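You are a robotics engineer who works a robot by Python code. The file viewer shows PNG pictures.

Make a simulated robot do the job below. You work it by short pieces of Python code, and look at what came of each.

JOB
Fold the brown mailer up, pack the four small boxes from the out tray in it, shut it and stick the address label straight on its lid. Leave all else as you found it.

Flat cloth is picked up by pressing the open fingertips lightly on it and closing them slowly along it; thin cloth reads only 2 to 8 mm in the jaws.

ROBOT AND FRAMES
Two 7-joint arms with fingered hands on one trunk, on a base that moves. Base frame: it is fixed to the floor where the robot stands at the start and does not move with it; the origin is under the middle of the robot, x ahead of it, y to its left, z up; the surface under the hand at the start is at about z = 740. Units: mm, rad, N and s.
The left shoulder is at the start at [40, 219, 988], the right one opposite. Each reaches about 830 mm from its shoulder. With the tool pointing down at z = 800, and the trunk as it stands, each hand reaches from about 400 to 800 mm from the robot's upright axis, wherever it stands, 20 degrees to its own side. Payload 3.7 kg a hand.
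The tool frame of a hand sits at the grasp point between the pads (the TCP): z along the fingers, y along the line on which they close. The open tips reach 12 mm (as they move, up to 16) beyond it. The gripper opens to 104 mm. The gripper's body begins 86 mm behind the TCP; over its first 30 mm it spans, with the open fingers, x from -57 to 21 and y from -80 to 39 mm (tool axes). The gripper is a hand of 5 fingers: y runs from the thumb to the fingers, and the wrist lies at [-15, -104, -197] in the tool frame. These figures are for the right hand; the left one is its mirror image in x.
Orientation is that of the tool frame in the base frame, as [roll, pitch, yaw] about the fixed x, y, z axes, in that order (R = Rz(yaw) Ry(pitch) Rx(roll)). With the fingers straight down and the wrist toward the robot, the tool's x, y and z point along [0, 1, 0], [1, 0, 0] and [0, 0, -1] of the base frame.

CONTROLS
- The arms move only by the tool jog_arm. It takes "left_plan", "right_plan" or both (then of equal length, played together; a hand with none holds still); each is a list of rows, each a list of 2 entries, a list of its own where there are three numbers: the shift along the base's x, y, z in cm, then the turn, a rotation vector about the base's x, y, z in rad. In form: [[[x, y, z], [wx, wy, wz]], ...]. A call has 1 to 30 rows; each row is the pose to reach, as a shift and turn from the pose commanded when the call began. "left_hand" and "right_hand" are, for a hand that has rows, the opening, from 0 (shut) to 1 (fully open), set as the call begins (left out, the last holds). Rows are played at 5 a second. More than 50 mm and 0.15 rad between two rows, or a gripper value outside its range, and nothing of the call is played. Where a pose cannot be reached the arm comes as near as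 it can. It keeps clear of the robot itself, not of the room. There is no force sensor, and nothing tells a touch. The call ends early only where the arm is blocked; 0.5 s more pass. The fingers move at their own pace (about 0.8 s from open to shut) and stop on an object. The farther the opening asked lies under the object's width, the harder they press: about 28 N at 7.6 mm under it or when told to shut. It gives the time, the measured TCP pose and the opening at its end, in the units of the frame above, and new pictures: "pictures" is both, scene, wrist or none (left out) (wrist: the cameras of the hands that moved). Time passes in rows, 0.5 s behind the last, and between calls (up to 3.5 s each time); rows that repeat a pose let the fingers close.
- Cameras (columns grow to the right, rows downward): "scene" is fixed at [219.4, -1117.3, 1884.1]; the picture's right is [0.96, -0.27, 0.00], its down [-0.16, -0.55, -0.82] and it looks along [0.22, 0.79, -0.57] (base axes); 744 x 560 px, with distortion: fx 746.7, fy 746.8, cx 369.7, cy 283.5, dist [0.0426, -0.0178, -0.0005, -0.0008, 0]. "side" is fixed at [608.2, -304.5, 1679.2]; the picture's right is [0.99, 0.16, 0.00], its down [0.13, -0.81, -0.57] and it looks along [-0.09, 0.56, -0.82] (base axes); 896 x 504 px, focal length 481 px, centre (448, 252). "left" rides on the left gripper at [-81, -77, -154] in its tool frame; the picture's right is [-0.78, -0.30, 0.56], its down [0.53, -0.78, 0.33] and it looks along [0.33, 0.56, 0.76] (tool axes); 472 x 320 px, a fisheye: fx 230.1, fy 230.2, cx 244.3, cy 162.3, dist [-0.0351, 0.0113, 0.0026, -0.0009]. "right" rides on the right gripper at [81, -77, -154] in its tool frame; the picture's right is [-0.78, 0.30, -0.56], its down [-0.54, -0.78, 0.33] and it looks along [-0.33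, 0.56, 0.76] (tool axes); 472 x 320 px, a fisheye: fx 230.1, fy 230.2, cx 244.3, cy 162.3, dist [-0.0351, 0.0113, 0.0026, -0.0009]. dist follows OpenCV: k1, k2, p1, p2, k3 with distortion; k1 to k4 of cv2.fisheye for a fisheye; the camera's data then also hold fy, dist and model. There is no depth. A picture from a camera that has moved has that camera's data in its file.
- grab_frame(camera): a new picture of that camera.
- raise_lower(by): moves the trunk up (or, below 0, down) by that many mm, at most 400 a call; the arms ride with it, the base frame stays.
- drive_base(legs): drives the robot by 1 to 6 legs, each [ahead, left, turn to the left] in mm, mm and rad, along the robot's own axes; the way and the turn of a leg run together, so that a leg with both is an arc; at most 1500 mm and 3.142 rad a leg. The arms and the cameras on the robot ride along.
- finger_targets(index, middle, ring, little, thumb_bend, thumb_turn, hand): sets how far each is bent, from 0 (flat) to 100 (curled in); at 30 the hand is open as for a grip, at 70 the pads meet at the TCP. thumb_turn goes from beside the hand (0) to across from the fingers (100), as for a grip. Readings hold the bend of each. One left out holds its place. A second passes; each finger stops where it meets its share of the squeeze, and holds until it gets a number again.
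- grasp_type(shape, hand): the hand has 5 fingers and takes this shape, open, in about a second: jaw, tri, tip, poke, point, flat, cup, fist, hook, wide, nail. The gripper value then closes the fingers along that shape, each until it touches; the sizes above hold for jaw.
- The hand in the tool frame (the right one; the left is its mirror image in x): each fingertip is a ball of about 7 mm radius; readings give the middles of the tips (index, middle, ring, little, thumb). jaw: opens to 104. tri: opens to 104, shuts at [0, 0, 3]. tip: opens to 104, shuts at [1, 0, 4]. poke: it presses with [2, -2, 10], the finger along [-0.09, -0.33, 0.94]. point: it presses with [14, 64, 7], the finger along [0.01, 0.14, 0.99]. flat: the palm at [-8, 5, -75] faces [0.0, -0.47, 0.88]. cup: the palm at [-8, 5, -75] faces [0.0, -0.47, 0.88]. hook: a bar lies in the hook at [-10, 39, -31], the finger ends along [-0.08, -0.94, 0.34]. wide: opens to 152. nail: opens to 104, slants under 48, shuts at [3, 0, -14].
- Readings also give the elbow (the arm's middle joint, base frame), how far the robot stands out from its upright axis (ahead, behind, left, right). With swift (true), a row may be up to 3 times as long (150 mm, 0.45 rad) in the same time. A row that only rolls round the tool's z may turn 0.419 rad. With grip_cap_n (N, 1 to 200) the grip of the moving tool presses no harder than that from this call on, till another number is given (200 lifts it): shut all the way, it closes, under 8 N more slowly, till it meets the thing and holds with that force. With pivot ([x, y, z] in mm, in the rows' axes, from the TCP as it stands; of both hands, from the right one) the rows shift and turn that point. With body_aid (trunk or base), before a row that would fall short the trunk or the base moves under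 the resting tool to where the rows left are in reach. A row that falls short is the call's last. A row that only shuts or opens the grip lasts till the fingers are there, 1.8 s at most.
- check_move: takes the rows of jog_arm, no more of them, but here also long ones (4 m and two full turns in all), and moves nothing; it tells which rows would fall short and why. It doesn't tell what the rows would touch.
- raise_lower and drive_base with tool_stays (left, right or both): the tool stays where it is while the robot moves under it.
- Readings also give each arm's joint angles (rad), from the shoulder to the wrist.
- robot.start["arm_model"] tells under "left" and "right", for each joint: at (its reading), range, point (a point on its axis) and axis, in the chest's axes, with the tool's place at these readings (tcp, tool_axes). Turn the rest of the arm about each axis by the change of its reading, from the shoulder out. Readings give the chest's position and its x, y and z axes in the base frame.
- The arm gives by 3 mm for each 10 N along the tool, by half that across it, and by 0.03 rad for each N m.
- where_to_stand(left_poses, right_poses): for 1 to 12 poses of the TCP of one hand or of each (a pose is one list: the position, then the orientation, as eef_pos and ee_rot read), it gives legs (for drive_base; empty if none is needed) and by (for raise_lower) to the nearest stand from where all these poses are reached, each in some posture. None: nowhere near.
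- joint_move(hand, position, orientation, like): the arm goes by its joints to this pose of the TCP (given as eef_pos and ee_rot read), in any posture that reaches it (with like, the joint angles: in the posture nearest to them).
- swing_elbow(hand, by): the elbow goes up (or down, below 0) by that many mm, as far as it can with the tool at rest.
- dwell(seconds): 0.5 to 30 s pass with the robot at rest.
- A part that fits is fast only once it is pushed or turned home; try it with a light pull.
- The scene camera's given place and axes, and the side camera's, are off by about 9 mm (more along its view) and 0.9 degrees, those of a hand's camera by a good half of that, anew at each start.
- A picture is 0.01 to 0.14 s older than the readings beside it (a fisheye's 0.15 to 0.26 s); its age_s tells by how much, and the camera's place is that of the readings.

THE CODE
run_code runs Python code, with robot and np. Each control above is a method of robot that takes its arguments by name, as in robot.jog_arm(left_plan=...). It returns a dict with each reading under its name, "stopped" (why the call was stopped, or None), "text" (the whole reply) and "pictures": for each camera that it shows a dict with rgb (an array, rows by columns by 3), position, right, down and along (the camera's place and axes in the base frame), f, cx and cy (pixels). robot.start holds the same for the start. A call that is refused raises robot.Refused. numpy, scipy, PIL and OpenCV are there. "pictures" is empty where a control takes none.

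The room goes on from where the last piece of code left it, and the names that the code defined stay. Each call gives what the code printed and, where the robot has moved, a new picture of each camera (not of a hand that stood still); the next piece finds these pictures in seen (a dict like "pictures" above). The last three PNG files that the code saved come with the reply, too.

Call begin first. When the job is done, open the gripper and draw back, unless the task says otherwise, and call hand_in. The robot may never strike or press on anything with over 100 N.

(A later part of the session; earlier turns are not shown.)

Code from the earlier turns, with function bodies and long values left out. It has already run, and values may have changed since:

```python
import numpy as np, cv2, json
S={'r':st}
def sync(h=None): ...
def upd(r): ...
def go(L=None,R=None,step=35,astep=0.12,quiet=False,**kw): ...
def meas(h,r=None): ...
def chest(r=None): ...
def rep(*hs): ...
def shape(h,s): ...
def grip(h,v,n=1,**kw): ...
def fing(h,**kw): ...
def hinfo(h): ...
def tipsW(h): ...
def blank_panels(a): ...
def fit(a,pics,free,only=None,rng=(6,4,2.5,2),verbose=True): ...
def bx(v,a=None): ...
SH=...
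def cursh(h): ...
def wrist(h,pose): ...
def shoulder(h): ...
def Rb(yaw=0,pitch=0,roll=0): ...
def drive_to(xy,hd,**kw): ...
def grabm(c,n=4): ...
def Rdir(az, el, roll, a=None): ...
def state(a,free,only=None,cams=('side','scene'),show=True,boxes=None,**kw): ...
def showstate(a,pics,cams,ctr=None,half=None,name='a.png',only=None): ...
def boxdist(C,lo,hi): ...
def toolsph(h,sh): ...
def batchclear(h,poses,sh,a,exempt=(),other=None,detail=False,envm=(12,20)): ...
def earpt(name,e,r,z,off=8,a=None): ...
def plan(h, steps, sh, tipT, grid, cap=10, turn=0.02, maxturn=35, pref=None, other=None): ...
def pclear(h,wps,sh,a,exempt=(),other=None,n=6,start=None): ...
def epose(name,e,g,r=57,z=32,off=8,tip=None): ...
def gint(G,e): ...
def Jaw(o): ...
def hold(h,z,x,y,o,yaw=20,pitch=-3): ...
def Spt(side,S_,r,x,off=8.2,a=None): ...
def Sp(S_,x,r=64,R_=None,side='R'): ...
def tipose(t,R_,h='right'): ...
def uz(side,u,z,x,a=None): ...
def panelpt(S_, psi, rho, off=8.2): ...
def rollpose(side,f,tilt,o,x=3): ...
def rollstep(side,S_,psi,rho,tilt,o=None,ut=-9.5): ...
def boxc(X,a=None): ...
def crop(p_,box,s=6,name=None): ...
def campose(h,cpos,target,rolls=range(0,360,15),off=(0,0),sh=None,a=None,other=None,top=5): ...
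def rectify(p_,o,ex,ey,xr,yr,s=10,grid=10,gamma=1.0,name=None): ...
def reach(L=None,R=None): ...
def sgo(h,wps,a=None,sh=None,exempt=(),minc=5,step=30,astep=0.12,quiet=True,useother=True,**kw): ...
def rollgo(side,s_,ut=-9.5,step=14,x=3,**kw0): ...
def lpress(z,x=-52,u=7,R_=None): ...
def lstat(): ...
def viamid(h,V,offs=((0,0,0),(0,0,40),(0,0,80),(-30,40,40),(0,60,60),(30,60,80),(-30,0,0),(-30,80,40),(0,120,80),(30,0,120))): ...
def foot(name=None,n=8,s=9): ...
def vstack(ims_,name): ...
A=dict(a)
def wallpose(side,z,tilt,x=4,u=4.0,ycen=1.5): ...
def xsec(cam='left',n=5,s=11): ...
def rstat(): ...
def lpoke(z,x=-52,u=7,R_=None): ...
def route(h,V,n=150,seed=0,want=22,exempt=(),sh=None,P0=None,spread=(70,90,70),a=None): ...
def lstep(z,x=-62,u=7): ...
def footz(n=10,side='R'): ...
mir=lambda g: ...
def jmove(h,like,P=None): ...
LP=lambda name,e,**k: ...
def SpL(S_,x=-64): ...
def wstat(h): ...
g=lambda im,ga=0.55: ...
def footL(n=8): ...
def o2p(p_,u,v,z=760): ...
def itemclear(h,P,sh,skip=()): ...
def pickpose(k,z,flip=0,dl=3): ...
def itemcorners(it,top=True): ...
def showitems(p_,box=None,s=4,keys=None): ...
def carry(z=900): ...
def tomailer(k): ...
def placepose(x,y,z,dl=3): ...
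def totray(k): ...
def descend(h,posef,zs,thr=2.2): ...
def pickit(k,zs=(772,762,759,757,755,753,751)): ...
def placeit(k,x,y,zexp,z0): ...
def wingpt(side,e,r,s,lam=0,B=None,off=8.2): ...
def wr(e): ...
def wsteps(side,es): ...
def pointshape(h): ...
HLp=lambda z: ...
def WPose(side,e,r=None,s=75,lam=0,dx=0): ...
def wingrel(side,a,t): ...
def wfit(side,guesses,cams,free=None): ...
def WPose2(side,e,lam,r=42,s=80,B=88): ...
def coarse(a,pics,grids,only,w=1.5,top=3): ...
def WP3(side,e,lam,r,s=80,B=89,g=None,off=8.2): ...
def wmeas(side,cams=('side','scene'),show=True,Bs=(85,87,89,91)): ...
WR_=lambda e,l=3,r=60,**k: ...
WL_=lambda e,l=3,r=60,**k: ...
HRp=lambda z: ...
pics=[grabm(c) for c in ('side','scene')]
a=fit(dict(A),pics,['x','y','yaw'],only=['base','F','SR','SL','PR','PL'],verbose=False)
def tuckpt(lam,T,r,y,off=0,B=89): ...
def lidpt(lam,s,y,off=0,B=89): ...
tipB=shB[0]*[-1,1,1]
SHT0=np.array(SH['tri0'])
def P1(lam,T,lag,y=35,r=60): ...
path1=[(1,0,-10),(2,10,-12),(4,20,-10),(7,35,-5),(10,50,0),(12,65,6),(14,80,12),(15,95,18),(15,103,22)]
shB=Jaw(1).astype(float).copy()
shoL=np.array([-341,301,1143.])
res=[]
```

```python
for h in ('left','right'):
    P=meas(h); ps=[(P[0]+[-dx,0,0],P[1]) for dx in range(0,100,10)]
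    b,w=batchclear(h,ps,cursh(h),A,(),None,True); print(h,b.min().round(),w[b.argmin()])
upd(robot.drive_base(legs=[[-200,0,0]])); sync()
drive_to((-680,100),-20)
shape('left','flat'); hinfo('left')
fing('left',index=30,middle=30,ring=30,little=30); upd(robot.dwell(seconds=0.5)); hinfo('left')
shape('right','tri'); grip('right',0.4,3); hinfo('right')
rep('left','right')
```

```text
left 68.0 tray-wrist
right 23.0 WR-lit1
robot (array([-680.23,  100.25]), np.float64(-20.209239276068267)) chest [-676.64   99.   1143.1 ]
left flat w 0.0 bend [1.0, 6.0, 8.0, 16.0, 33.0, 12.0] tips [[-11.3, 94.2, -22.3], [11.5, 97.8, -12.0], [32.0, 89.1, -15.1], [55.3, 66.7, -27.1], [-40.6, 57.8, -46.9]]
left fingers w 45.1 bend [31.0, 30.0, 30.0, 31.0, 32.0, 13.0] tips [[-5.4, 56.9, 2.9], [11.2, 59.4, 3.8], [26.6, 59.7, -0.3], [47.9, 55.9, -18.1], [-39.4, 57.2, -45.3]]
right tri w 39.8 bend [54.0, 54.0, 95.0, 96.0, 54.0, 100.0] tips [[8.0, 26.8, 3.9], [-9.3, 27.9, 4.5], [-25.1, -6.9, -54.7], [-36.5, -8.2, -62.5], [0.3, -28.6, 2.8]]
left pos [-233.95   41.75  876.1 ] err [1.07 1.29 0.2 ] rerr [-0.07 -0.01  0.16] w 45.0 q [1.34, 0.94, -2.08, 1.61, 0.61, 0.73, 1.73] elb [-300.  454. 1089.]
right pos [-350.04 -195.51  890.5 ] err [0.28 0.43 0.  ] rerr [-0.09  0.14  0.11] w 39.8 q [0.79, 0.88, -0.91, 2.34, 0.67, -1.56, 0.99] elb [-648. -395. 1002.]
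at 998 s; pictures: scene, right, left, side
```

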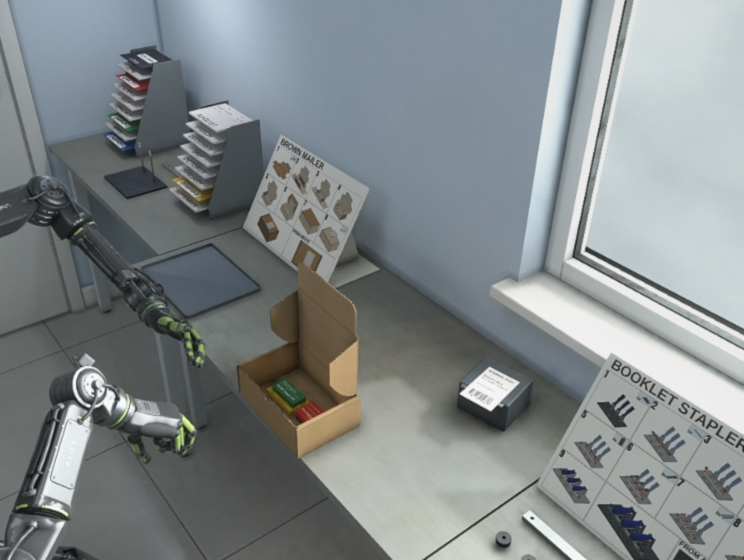

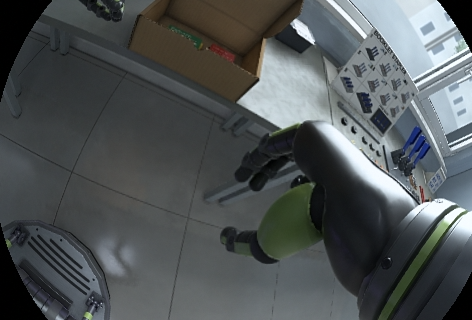

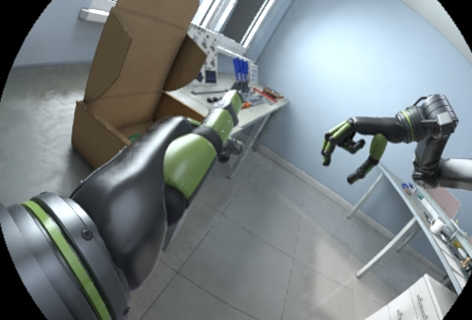

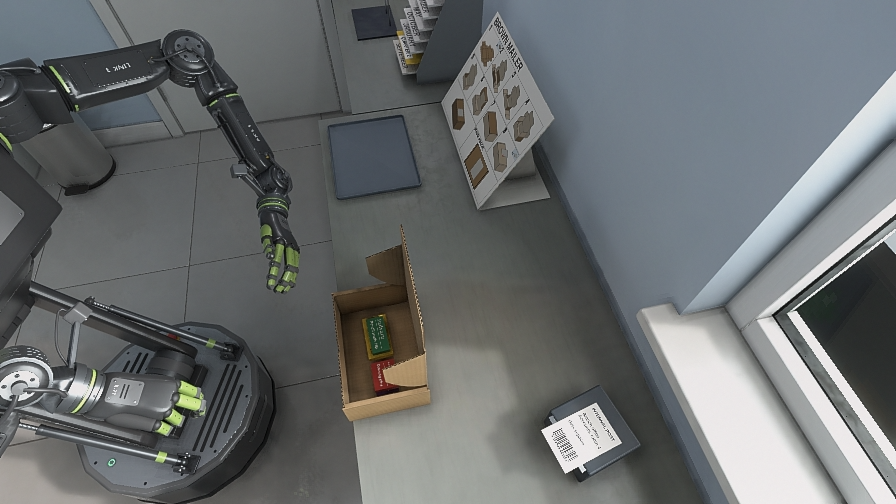

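```python
shB=cursh('left'); tipB=tipsW('left')[0]; tipB=np.array(S['r']['left_fingertips'][0]); print(tipB)
def BK(yb=60,x=86.5,z=67,g=(-133,17,-96)):
    R_=Rdir(*g); return (bx([x,yb,z])-R_@tipB,R_)
def sft(P,d): return (P[0]+np.array(d,float),P[1])
D0=[-200,0,0]
print('left tips',((shB*[-1,1,1])@BK()[1].T+BK()[0]-bx([0,0,0])).round(1), 'wrist',wrist('left',BK()).round())
print(reach(L=[sft(BK(),[-200,130,60]),sft(BK(),[-185,40,0]),sft(BK(),D0)]))
shP=cursh('right').copy(); shP0=np.array(SH['tri0'],float)
for p_ in path1:
    P=P1(*p_); b,w=batchclear('right',[P],shP0,dict(A,lid=p_[0],T=p_[1]),(('T','idx3'),('T','mid3'),('T','th3')),(BK(),shB),True)
    print(p_,P[0].round(),b.round(),w,round(np.linalg.norm(wrist('right',sft(P,D0))-shoulder('right'))))
print(reach(R=[sft(P1(*path1[0]),[-200,0,50])]+[sft(P1(*p_),D0) for p_ in path1]))
O2=0.62; shJ=Jaw(O2)
def P2(lam,T,r,y=35,pitch=-17,off=8.25):
    R_=Rb(0,pitch,0); return (tuckpt(lam,T,r,y,off)-R_@shJ[4],R_)
path2=[(3,65,60),(15,72,58),(25,85,55),(35,98,52),(45,103,51),(55,104,50),(62,104,49),(68,104,48)]
for p_ in path2:
    P=P2(*p_); a_=dict(A,lid=p_[0],T=p_[1]); b,w=batchclear('right',[P],shJ,a_,(('T','th3'),),(BK(),shB),True)
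    b2,w2=batchclear('left',[BK()],shB,a_,(('B','idx3'),('B','mid3'),('B','ring3'),('lid','idx3')),None,True)
    print(p_,P[0].round(),b.round(),w,b2.round(),w2,round(np.linalg.norm(wrist('right',sft(P,D0))-shoulder('right'))))
print(reach(R=[sft(P2(*p_),D0) for p_ in path2]))
```

```text
[-5.4 56.9  2.9]
left tips [[ 86.7  59.7  67. ]
 [ 90.   62.1  50.7]
 [ 94.8  69.2  37.2]
 [103.7  90.7  23.6]
 [114.3  83.5 113.4]] wrist [ 80. 194. 863.]
True
(1, 0, -10) [  57.  -82. 1033.] [1.] ['T-idx2'] 443
(2, 10, -12) [  43.  -82. 1032.] [1.] ['T-idx2'] 388
(4, 20, -10) [  25.  -82. 1028.] [1.] ['T-idx2'] 348
(7, 35, -5) [   1.  -81. 1017.] [2.] ['T-idx2'] 311
(10, 50, 0) [ -19.  -81. 1001.] [3.] ['T-idx2'] 304
(12, 65, 6) [-32. -81. 983.] [3.] ['T-th2'] 326
(14, 80, 12) [-39. -81. 964.] [2.] ['T-th2'] 367
(15, 95, 18) [-38. -81. 946.] [1.] ['T-th2'] 416
(15, 103, 22) [-35. -81. 938.] [1.] ['T-th2'] 440
True
(3, 65, 60) [  38.  -82. 1015.] [17.] ['T-th2'] [7.] ['B-idx2'] 399
(15, 72, 58) [  2. -81. 992.] [20.] ['T-th2'] [7.] ['B-idx2'] 362
(25, 85, 55) [-20. -81. 961.] [16.] ['lid-mid3'] [7.] ['B-idx2'] 341
(35, 98, 52) [-32. -81. 930.] [15.] ['lid-mid3'] [7.] ['B-idx2'] 333
(45, 103, 51) [-43. -81. 904.] [10.] ['lid-mid3'] [7.] ['B-idx2'] 327
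(55, 104, 50) [-52. -81. 879.] [4.] ['lid-mid3'] [7.] ['B-idx2'] 326
(62, 104, 49) [-56. -81. 862.] [-2.] ['lid-mid3'] [7.] ['B-idx2'] 328
(68, 104, 48) [-58. -81. 847.] [-7.] ['lid-mid3'] [7.] ['B-idx2'] 333
True
at 998 s; pictures: scene, side
```

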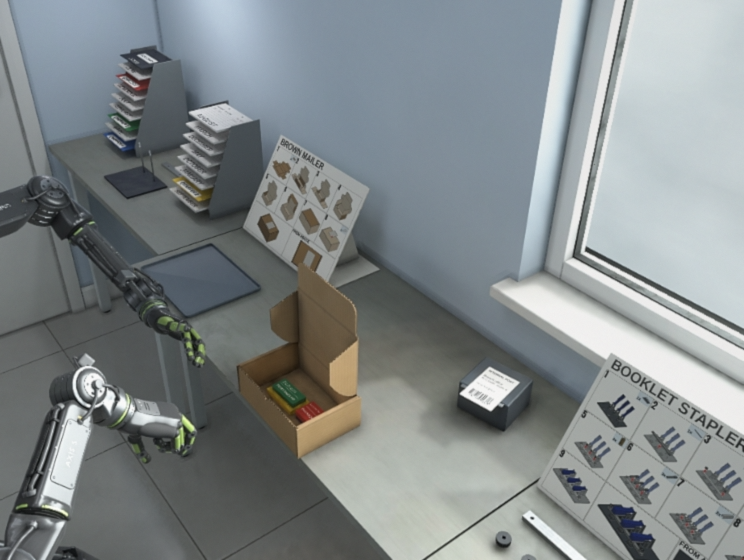

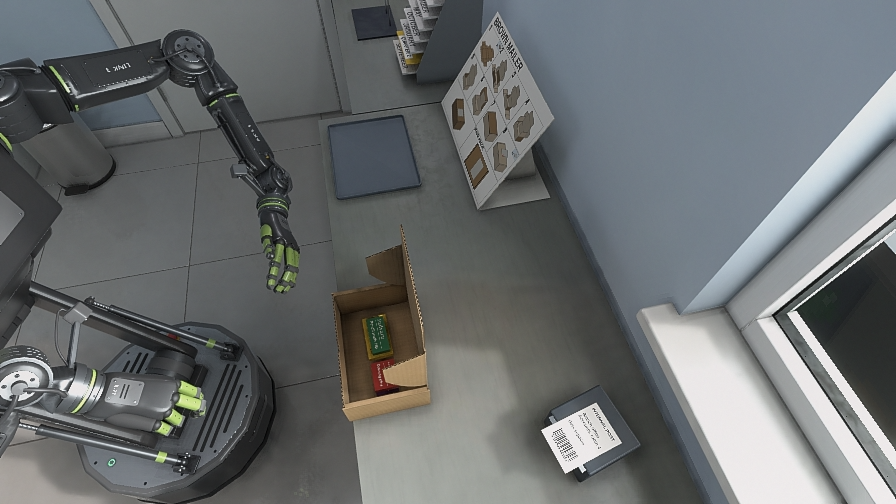

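```python
def BK(yb=60,x=86.5,z=67,g=(-133,16,-104)):
    R_=Rdir(*g); return (bx([x,yb,z])-R_@tipB,R_)
print(((shB*[-1,1,1])@BK()[1].T+BK()[0]-bx([0,0,0])).round(1))
D0=np.array([-175,0,0.])
VL=sft(BK(),D0+[10,130,60]); VR=sft(P1(*path1[0]),D0+[0,0,60])
sgo('left',route('left',VL,n=40))
sgo('right',route('right',VR,n=40))
rep('left','right')
for h in ('left','right'):
    P=meas(h); ps=[(P[0]+[dx,0,0],P[1]) for dx in range(0,190,10)]
    b,w=batchclear(h,ps,cursh(h),A,(),None,True); print(h,b.min().round(),w[b.argmin()])
```

```text
[[ 86.7  59.7  67. ]
 [ 88.1  63.5  50.7]
 [ 91.1  71.7  37.4]
 [ 97.7  94.7  24.6]
 [118.4  81.  111.9]]
route clear 22 table-palm
left moved; least clearance 79 wp2 table-lit3; err 1.5
route clear 18 torso-wrist
right moved; least clearance 139 wp0 torso-wrist; err 2.3
left pos [-139.22  113.69  878.6 ] err [0.25 1.39 1.61] rerr [0.05 0.06 0.09] w 45.0 q [1.52, 0.91, -2.22, 1.26, 0.25, 0.9, 2.59] elb [-289.  442. 1123.]
right pos [-117.47  -79.92 1091.7 ] err [ 0.15  1.75 -1.44] rerr [-0.06 -0.06 -0.17] w 40.2 q [1.42, 0.18, -0.93, 1.5, 0.75, -1.55, 0.68] elb [-437. -266. 1108.]
left 80.0 table-lit3
right 38.0 T-th3
at 1004 s; pictures: scene, right, left, side
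```

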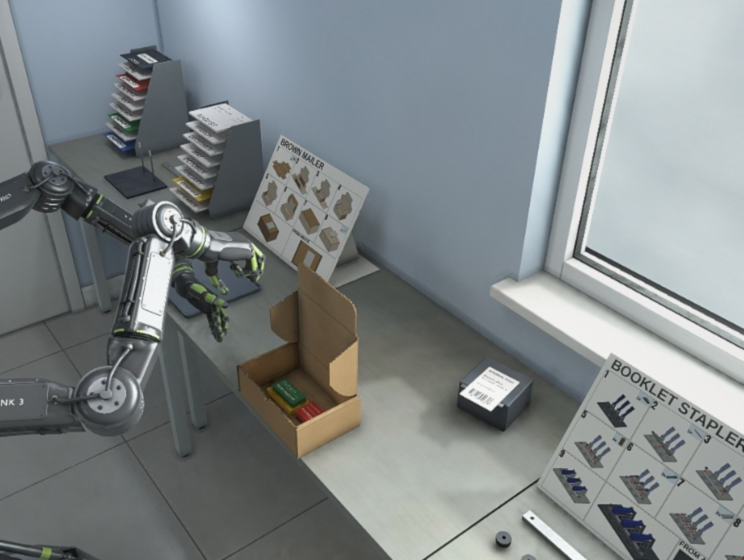

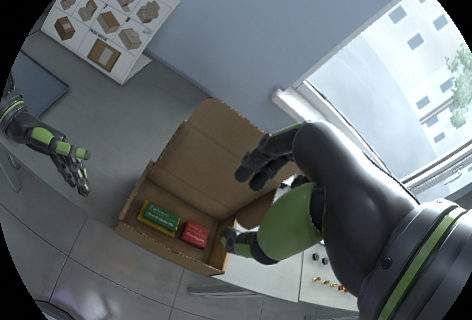

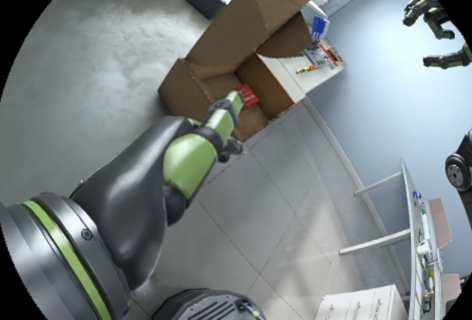

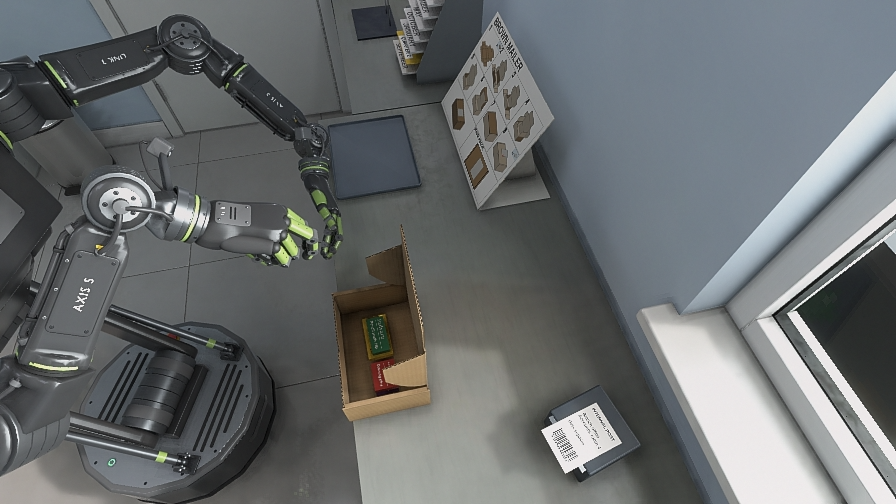

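```python
ps=[sft(P1(*p_),D0) for p_ in path1]
b,w=batchclear('right',ps,cursh('right'),A,(),(meas('left'),cursh('left')),True); print(b.round(),w)
if b.min()>10:
    for P in ps:
        go(R=[P],step=10,astep=0.07,quiet=True); rep('right')
    for P in ps[::-1][1:]:
        go(R=[P],step=14,astep=0.1,quiet=True)
    go(R=[VR],quiet=True); rep('right'); print(chest()[0])
```

```text
[279. 232. 195. 154. 127. 118. 120. 141. 157.] ['torso-wrist' 'torso-wrist' 'torso-wrist' 'torso-wrist' 'torso-wrist' 'torso-wrist' 'torso-wrist' 'torso-wrist' 'torso-wrist']
right pos [-119.06  -82.51 1031.6 ] err [-1.45 -0.84 -1.54] rerr [-0.06 -0.06 -0.17] w 40.2 q [1.29, 0.22, -0.97, 1.56, 0.68, -1.48, 0.7] elb [-448. -274. 1071.]
right pos [-133.9   -83.17 1031.6 ] err [-1.58 -1.56 -0.22] rerr [ 0.11 -0.07 -0.17] w 40.2 q [1.19, 0.32, -1.01, 1.8, 0.48, -1.36, 0.83] elb [-476. -301. 1042.]
right pos [-148.18  -82.99 1027.3 ] err [ 1.82 -1.43 -0.43] rerr [-0.17 -0.09 -0.28] w 40.2 q [1.08, 0.4, -1.03, 1.97, 0.25, -1.28, 0.93] elb [-501. -312. 1012.]
right pos [-176.    -80.54 1016.3 ] err [-1.76  0.93 -0.44] rerr [0.   0.01 0.  ] w 40.2 q [0.91, 0.48, -1.07, 2.13, -0.11, -1.16, 1.06] elb [-541. -326.  971.]
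right pos [-195.72  -80.2  1001.1 ] err [-1.24  1.2   0.31] rerr [-0.06  0.18  0.06] w 40.2 q [0.68, 0.52, -1.09, 2.16, -0.56, -0.98, 1.23] elb [-592. -316.  931.]
right pos [-206.31  -80.22  984.1 ] err [0.35 1.14 1.12] rerr [-0.11 -0.11  0.  ] w 40.2 q [0.5, 0.52, -1.07, 2.07, -1.06, -0.82, 1.52] elb [-630. -303.  900.]
right pos [-212.72  -81.39  963.2 ] err [ 0.88 -0.06 -0.49] rerr [-0.17  0.07 -0.11] w 40.2 q [0.42, 0.5, -1.09, 1.92, -1.58, -0.84, 1.94] elb [-647. -293.  888.]
right pos [-213.8   -81.38  946.2 ] err [-0.81 -0.05  0.04] rerr [-0.   -0.25  0.17] w 40.2 q [0.45, 0.45, -1.18, 1.7, -1.89, -1.02, 2.25] elb [-635. -285.  882.]
right pos [-209.11  -80.48  938.2 ] err [ 0.6   0.86 -0.05] rerr [-0.11  0.14  0.12] w 40.2 q [0.47, 0.42, -1.21, 1.59, -1.98, -1.11, 2.34] elb [-622. -272.  881.]
right pos [-118.67  -82.88 1093.9 ] err [-1.06 -1.21  0.76] rerr [ 0.06 -0.06  0.  ] w 40.2 q [1.39, 0.15, -0.86, 1.49, 0.71, -1.59, 0.63] elb [-433. -258. 1098.]
[-676.15   99.13 1144.2 ]
at 1022 s; pictures: scene, side
```

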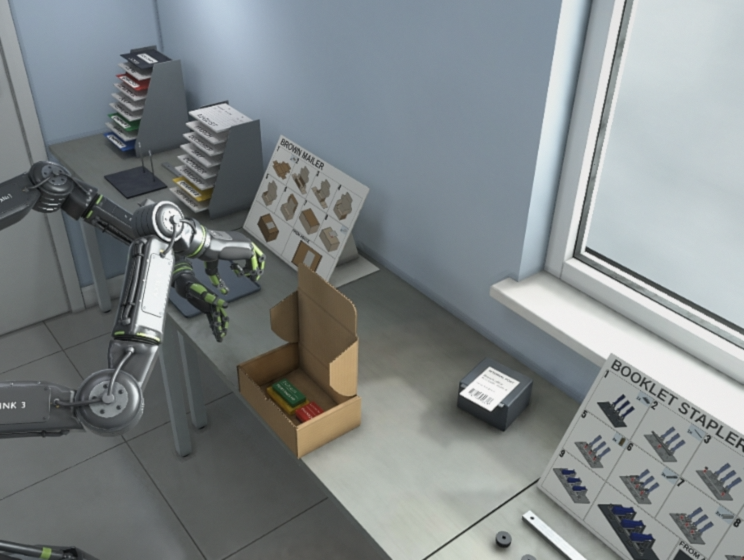

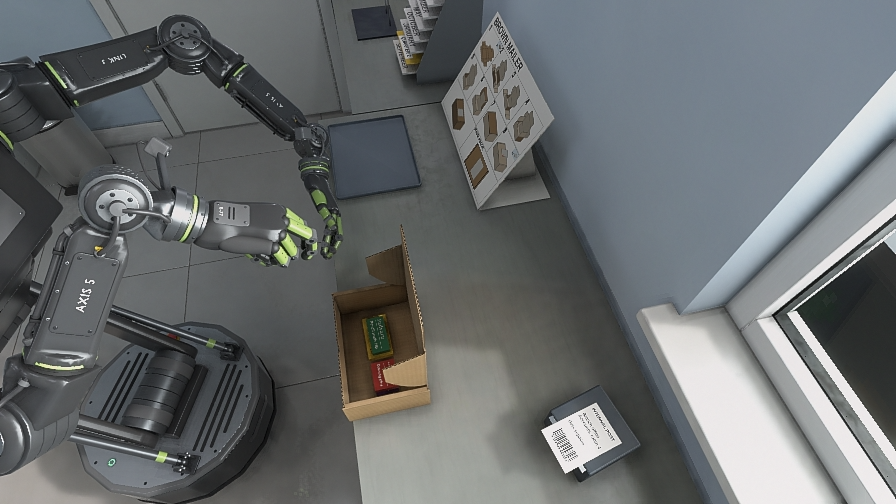

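```python
drive_to((-505,100),-20.2)
rep('left','right')
exB=(('B','idx3'),('B','mid3'),('B','ring3'),('lid','idx3'))
sgo('left',[sft(BK(),[22,70,15]),sft(BK(),[14,10,3]),BK(x=92)],exempt=(),minc=3)
rep('left'); print((tipsW('left')-bx([0,0,0])).round(1))
pics=[grabm(c) for c in ('side','scene')]
a=fit(dict(A),pics,['x','y','yaw'],only=['base','F','SR','SL','PR','PL'],verbose=False)
a=coarse(a,pics,{'lid':list(np.arange(-3,6,0.5)),'T':list(range(-6,7,1))},['T','lid'],top=4)
print({k:round(float(a[k]),1) for k in('x','y','yaw','B','lid','T')})
showstate(a,pics,('side','scene'))
```

```text
robot (array([-498.46,   98.43]), np.float64(-19.750873039963608)) chest [-496.06   98.75 1144.8 ]
left pos [ 39.83 113.95 877.4 ] err [0. 0. 0.] rerr [0. 0. 0.] w 45.0 q [1.52, 0.91, -2.22, 1.26, 0.24, 0.9, 2.59] elb [-109.  444. 1125.]
right pos [  61.47  -83.39 1094.8 ] err [0. 0. 0.] rerr [0. 0. 0.] w 40.2 q [1.39, 0.15, -0.86, 1.5, 0.71, -1.59, 0.63] elb [-256. -262. 1097.]
left moved; least clearance 6 wp2 B-idx3; err 1.0
left pos [ 31.9  -18.28 816.9 ] err [ 0.87 -0.57 -0.09] rerr [-0.06  0.06  0.21] w 45.0 q [1.32, 0.58, -2.1, 1.09, 0.34, 0.74, 2.54] elb [ -84.  351. 1068.]
[[ 93.2  59.2  66.9]
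 [ 94.6  63.   50.6]
 [ 97.6  71.3  37.3]
 [105.8  93.9  23.8]
 [124.9  80.7 111.8]]
[(np.float32(0.214), (np.float64(1.0), -1)), (np.float32(0.214), (np.float64(1.0), 2)), (np.float32(0.214), (np.float64(1.0), -2)), (np.float32(0.213), (np.float64(1.0), 0))]
{'x': -21.3, 'y': -116.6, 'yaw': -0.5, 'B': 89.0, 'lid': 1.0, 'T': -1.0}
at 1026 s; pictures: scene, right, left, side, a.png
```

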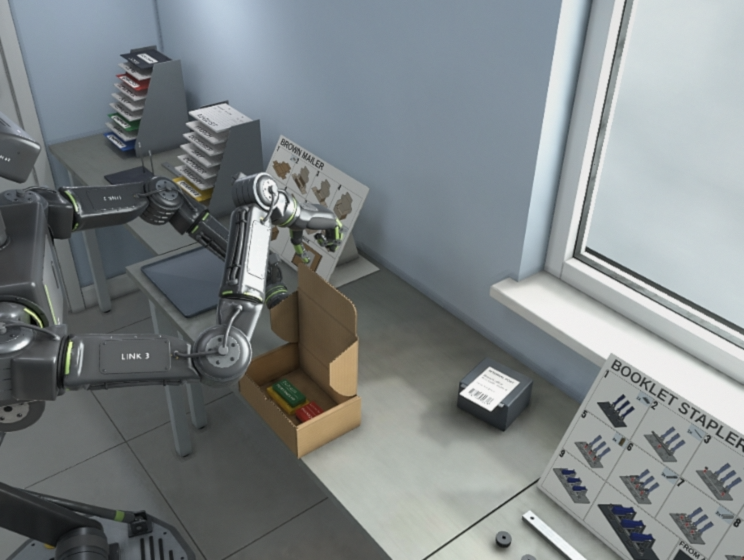

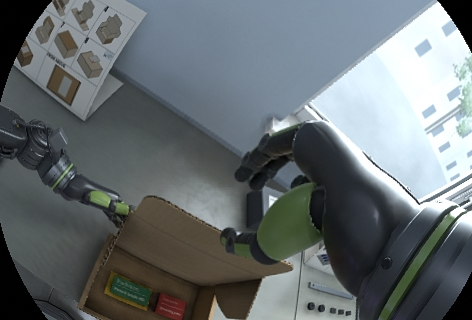

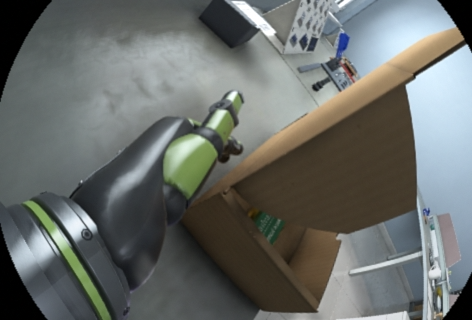

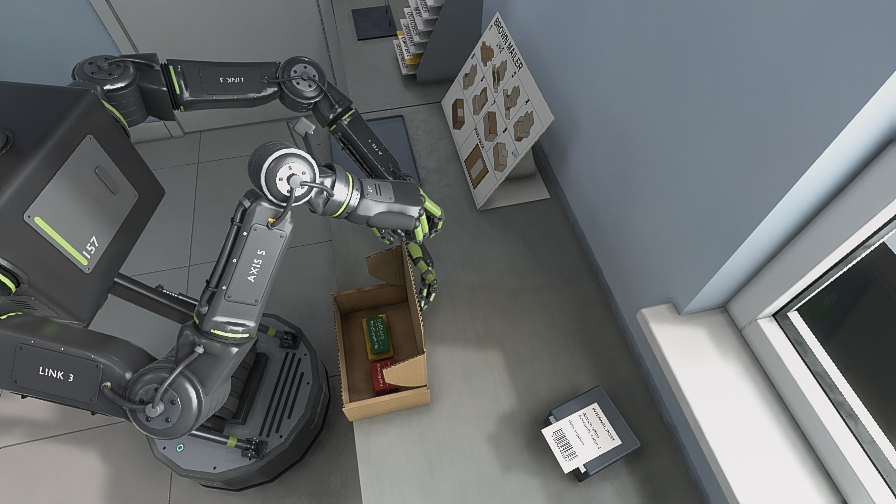

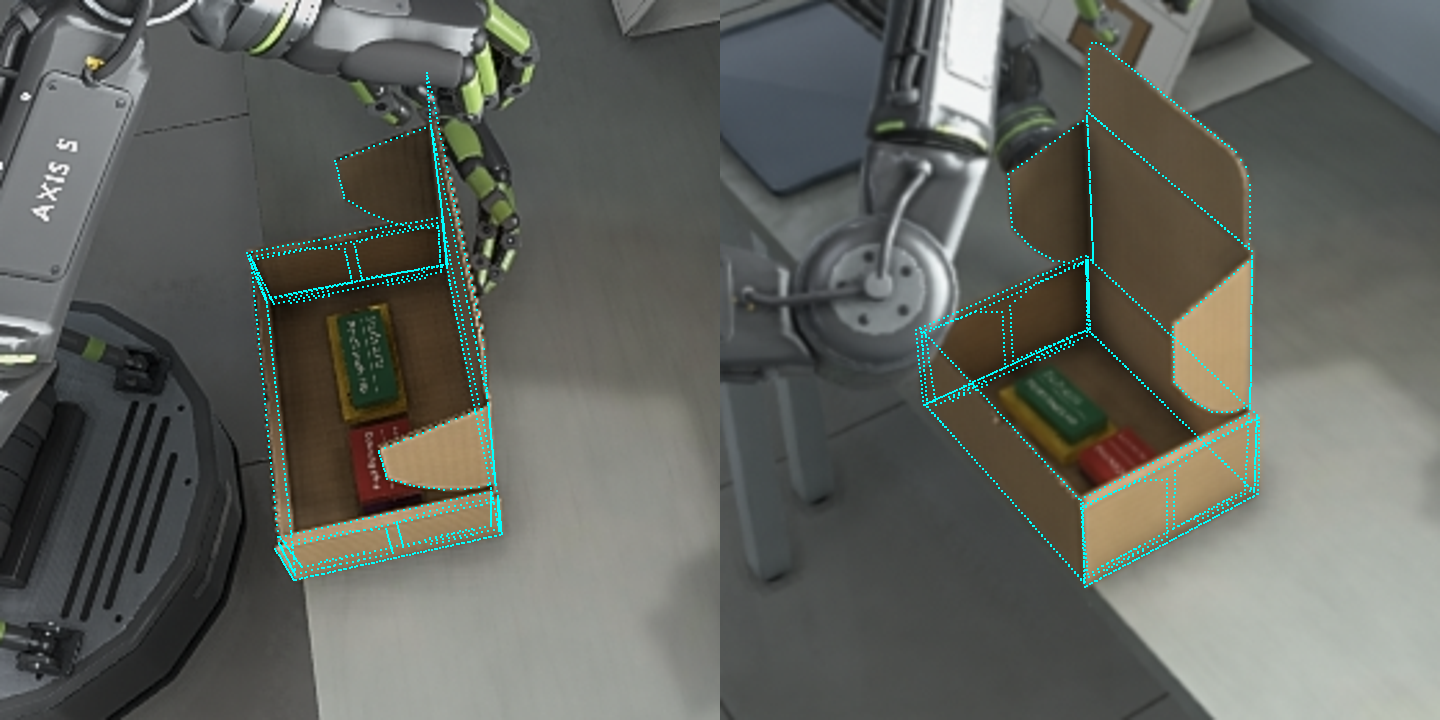

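```python
go(L=[BK(x=85.5)],step=4,quiet=True)
print((tipsW('left')-bx([0,0,0])).round(1)[:3])
sgo('right',[sft(P1(1,0,-8),[-3,0,30]),P1(1,0,-8)],minc=5,step=15)
print((tipsW('right')-bx([0,0,0])).round(1))
grip('right',0.0,8,grip_cap_n=16); hinfo('right'); rep('right')
print((tipsW('right')-bx([0,0,0])).round(1))
a,pics=state(dict(A),[],cams=('side','scene','right'))
```

```text
[[86.4 58.7 67.8]
 [87.8 62.5 51.5]
 [90.8 70.7 38.2]]
right moved; least clearance 17 wp1 T-idx3; err 1.6
[[104.   43.3 293.2]
 [105.1  26.  292.7]
 [ 62.4  10.2 346.4]
 [ 60.   -1.2 353.9]
 [ 49.   35.8 286.5]]
right tri w 0.0 bend [70.0, 71.0, 100.0, 100.0, 68.0, 100.0] tips [[9.4, 2.6, 4.3], [-9.1, 3.7, 2.9], [-25.2, -5.0, -64.6], [-37.2, -6.8, -69.6], [0.6, -8.9, 2.4]]
right pos [  58.24  -80.46 1032.7 ] err [ 0.75  1.21 -0.46] rerr [ 0.17  0.06 -0.05] w 0.0 q [1.27, 0.17, -0.9, 1.54, 0.66, -1.54, 0.65] elb [-262. -263. 1063.]
[[ 81.7  45.3 287.8]
 [ 82.6  26.8 289.3]
 [ 64.5  10.6 354.9]
 [ 62.   -1.4 359.6]
 [ 70.   36.6 288.1]]
at 1032 s; pictures: scene, right, left, side, a.png
```

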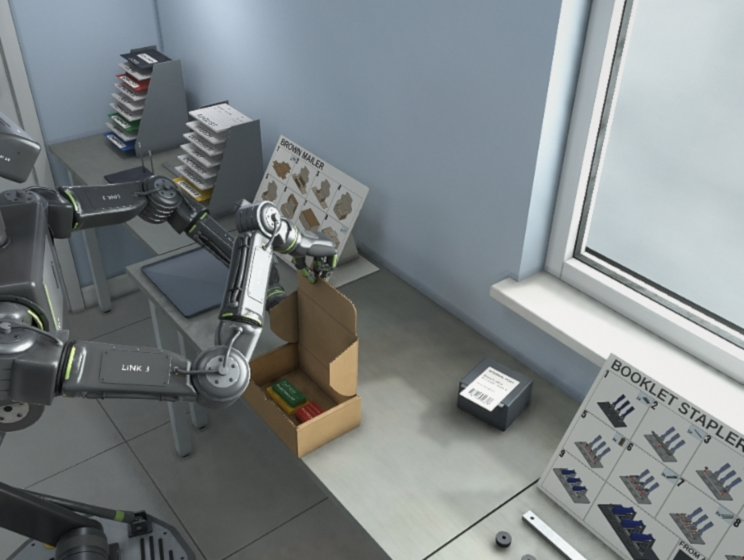

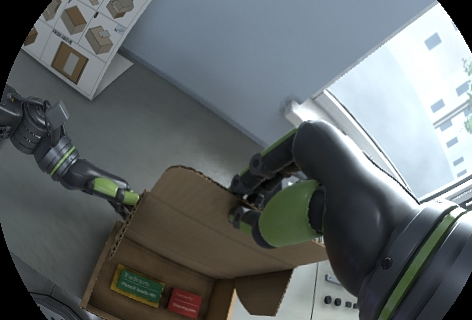

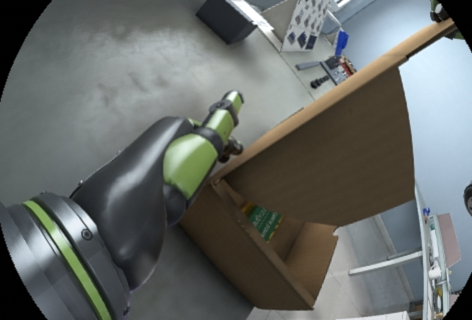

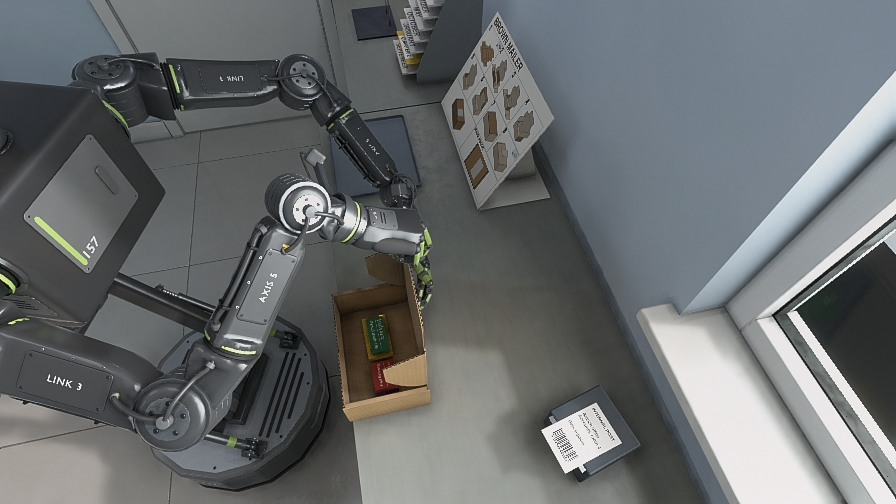

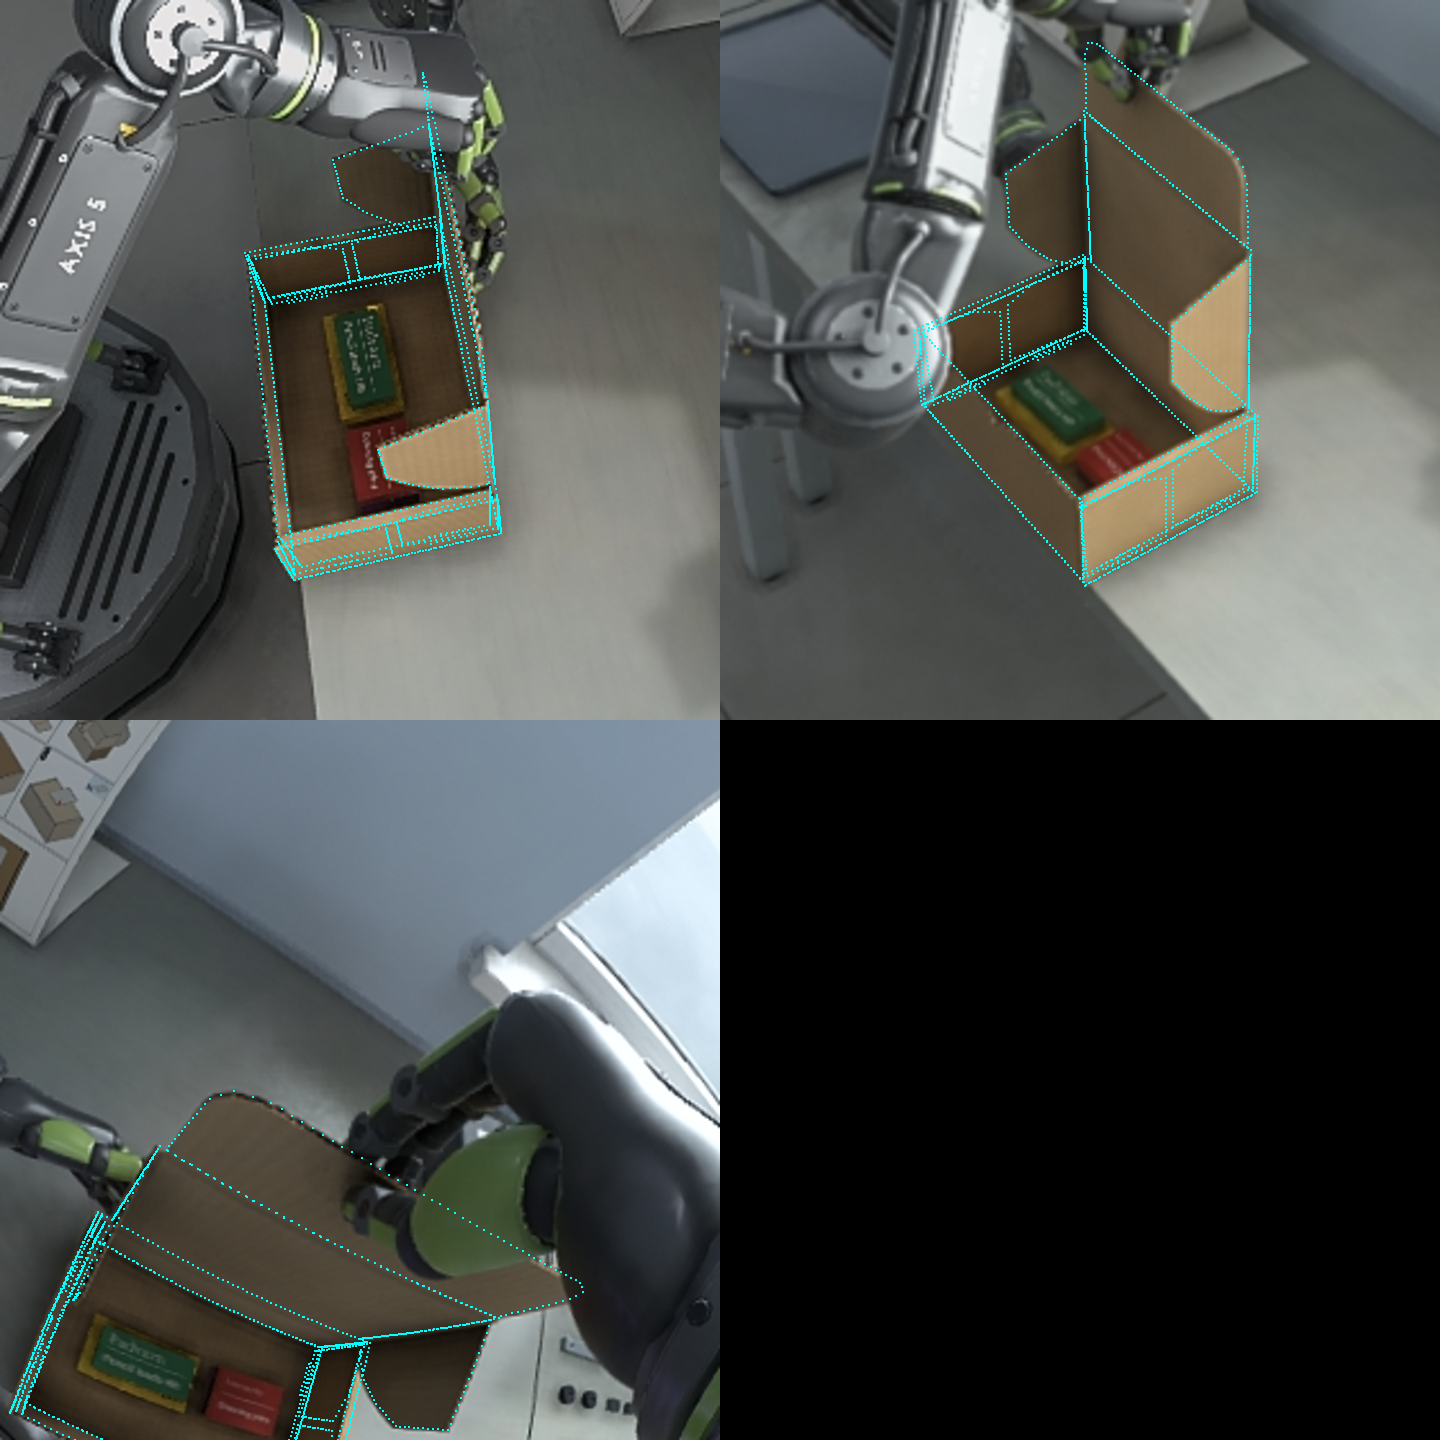

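```python
def P1(lam,T,lag,y=35.5,r=59):
    R_=Rb(0,-(lam+T-1-lag),0); return (tuckpt(lam,T,r,y)-R_@np.array([0,-3,3.]),R_)
def tmeas(cams=('side','scene'),lids=range(-4,30),Ts=range(-10,116,2),Bs=(89,),show=True,only=('T','lid','WL','WR'),fitxy=True):
    pics=[grabm(c) for c in cams]; a=dict(A)
    if fitxy: a=fit(a,pics,['x','y','yaw'],only=['base','SR','SL','PR','PL'],verbose=False)
    a=coarse(a,pics,{'B':list(Bs),'lid':list(lids)},['lid','WL','WR'],top=2)
    a=coarse(a,pics,{'T':list(Ts)},['T'],top=3)
    print({k:round(float(a[k]),1) for k in('x','y','yaw','B','lid','T')})
    if show: showstate(a,pics,cams)
    return a
go(R=[P1(3,3,-12),P1(3,11,-14),P1(4,22,-12)],step=6,astep=0.05,quiet=True)
rep('right','left'); hinfo('right')
a=tmeas(cams=('side','scene','right','left'),Ts=range(-20,50))
```

```text
right pos [  24.15  -79.36 1029.8 ] err [-1.59  1.7   2.14] rerr [-0.17  0.01  0.12] w 0.0 q [0.98, 0.38, -0.97, 2.02, 0.14, -1.27, 0.89] elb [-330. -303.  988.]
left pos [ 23.76 -18.65 817.5 ] err [-0.77 -0.96  0.51] rerr [-0.01 -0.    0.2 ] w 45.0 q [1.32, 0.6, -2.09, 1.13, 0.34, 0.71, 2.53] elb [ -84.  353. 1070.]
right tri w 0.0 bend [70.0, 70.0, 100.0, 100.0, 69.0, 100.0] tips [[7.0, 4.8, 3.3], [-10.1, 6.3, 3.6], [-25.5, -4.3, -64.7], [-37.2, -6.8, -69.6], [0.2, -7.4, 2.2]]
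[(np.float32(0.405), (89, 8)), (np.float32(0.403), (89, 9))]
[(np.float32(0.309), (5,)), (np.float32(0.307), (4,)), (np.float32(0.304), (6,))]
{'x': -19.7, 'y': -115.5, 'yaw': 1.1, 'B': 89.0, 'lid': 8.0, 'T': 5.0}
at 1035 s; pictures: scene, right, side, a.png
```

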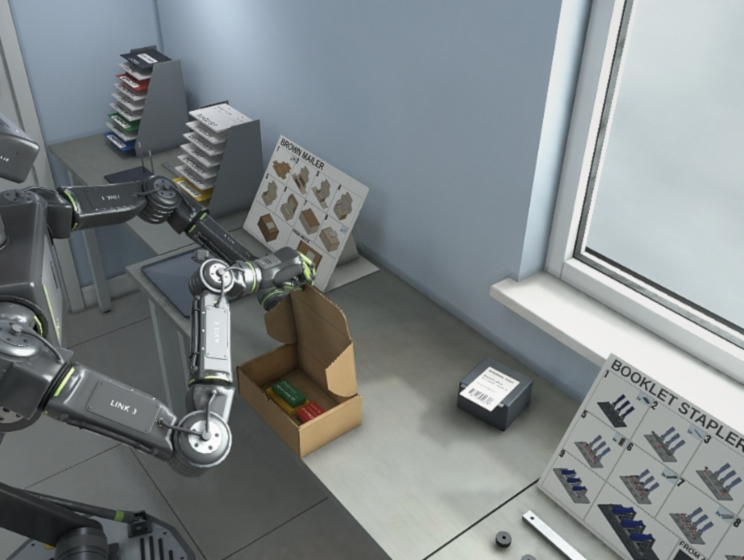

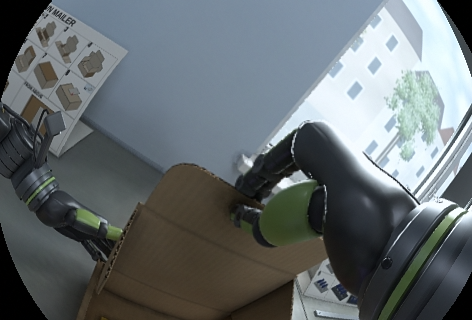

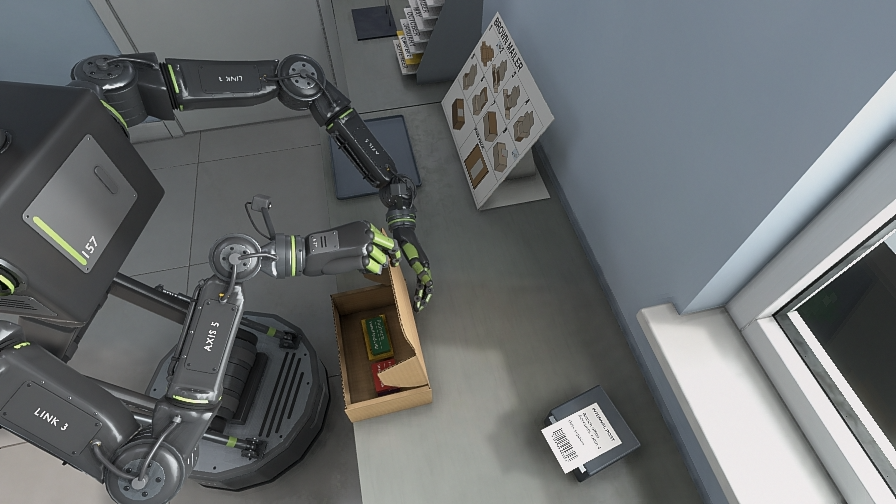

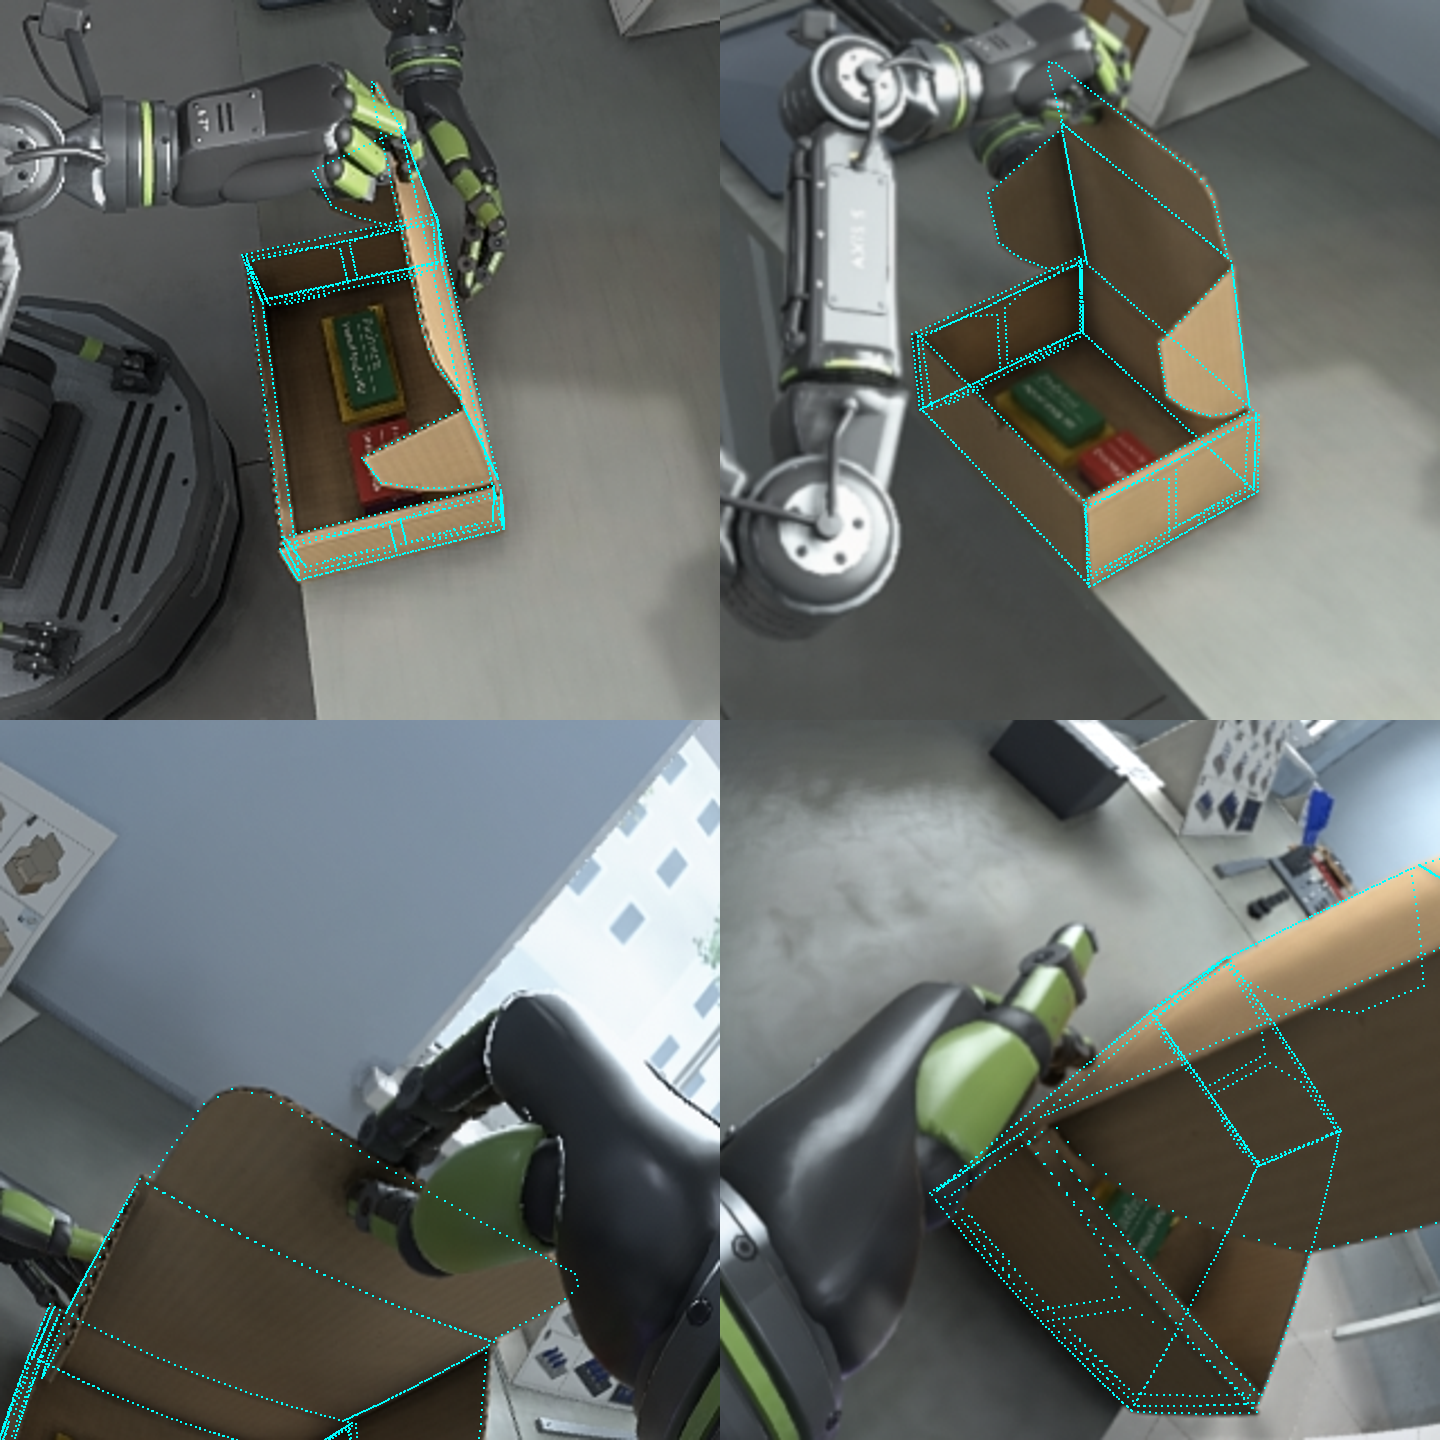

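```python
A.update({k:a[k] for k in('x','y','yaw')})
go(R=[P1(3,28,-7),P1(4,35,0),P1(5,42,4)],step=4,astep=0.05,quiet=True)
rep('right','left'); hinfo('right')
a=tmeas(cams=('side','scene','right','left'),Ts=range(-20,70))
```

```text
right pos [   2.69  -80.9  1024.7 ] err [-2.36 -1.39  9.65] rerr [ 0.19 -1.06 -0.02] w 0.0 q [0.87, 0.44, -0.98, 2.12, -0.01, -1.18, 0.93] elb [-356. -311.  963.]
left pos [ 24.22 -19.38 818.  ] err [-0.31 -1.69  1.01] rerr [0.16 0.06 0.32] w 45.0 q [1.32, 0.6, -2.09, 1.12, 0.34, 0.71, 2.53] elb [ -83.  356. 1068.]
right tri w 0.0 bend [70.0, 70.0, 100.0, 100.0, 69.0, 100.0] tips [[9.7, 4.7, 3.5], [-10.1, 6.3, 3.6], [-25.5, -4.3, -64.7], [-37.2, -6.8, -69.6], [0.0, -5.6, 1.3]]
[(np.float32(0.419), (89, 13)), (np.float32(0.407), (89, 14))]
[(np.float32(0.309), (9,)), (np.float32(0.304), (10,)), (np.float32(0.29), (11,))]
{'x': -19.2, 'y': -115.7, 'yaw': 1.1, 'B': 89.0, 'lid': 13.0, 'T': 9.0}
at 1037 s; pictures: scene, right, side, a.png
```

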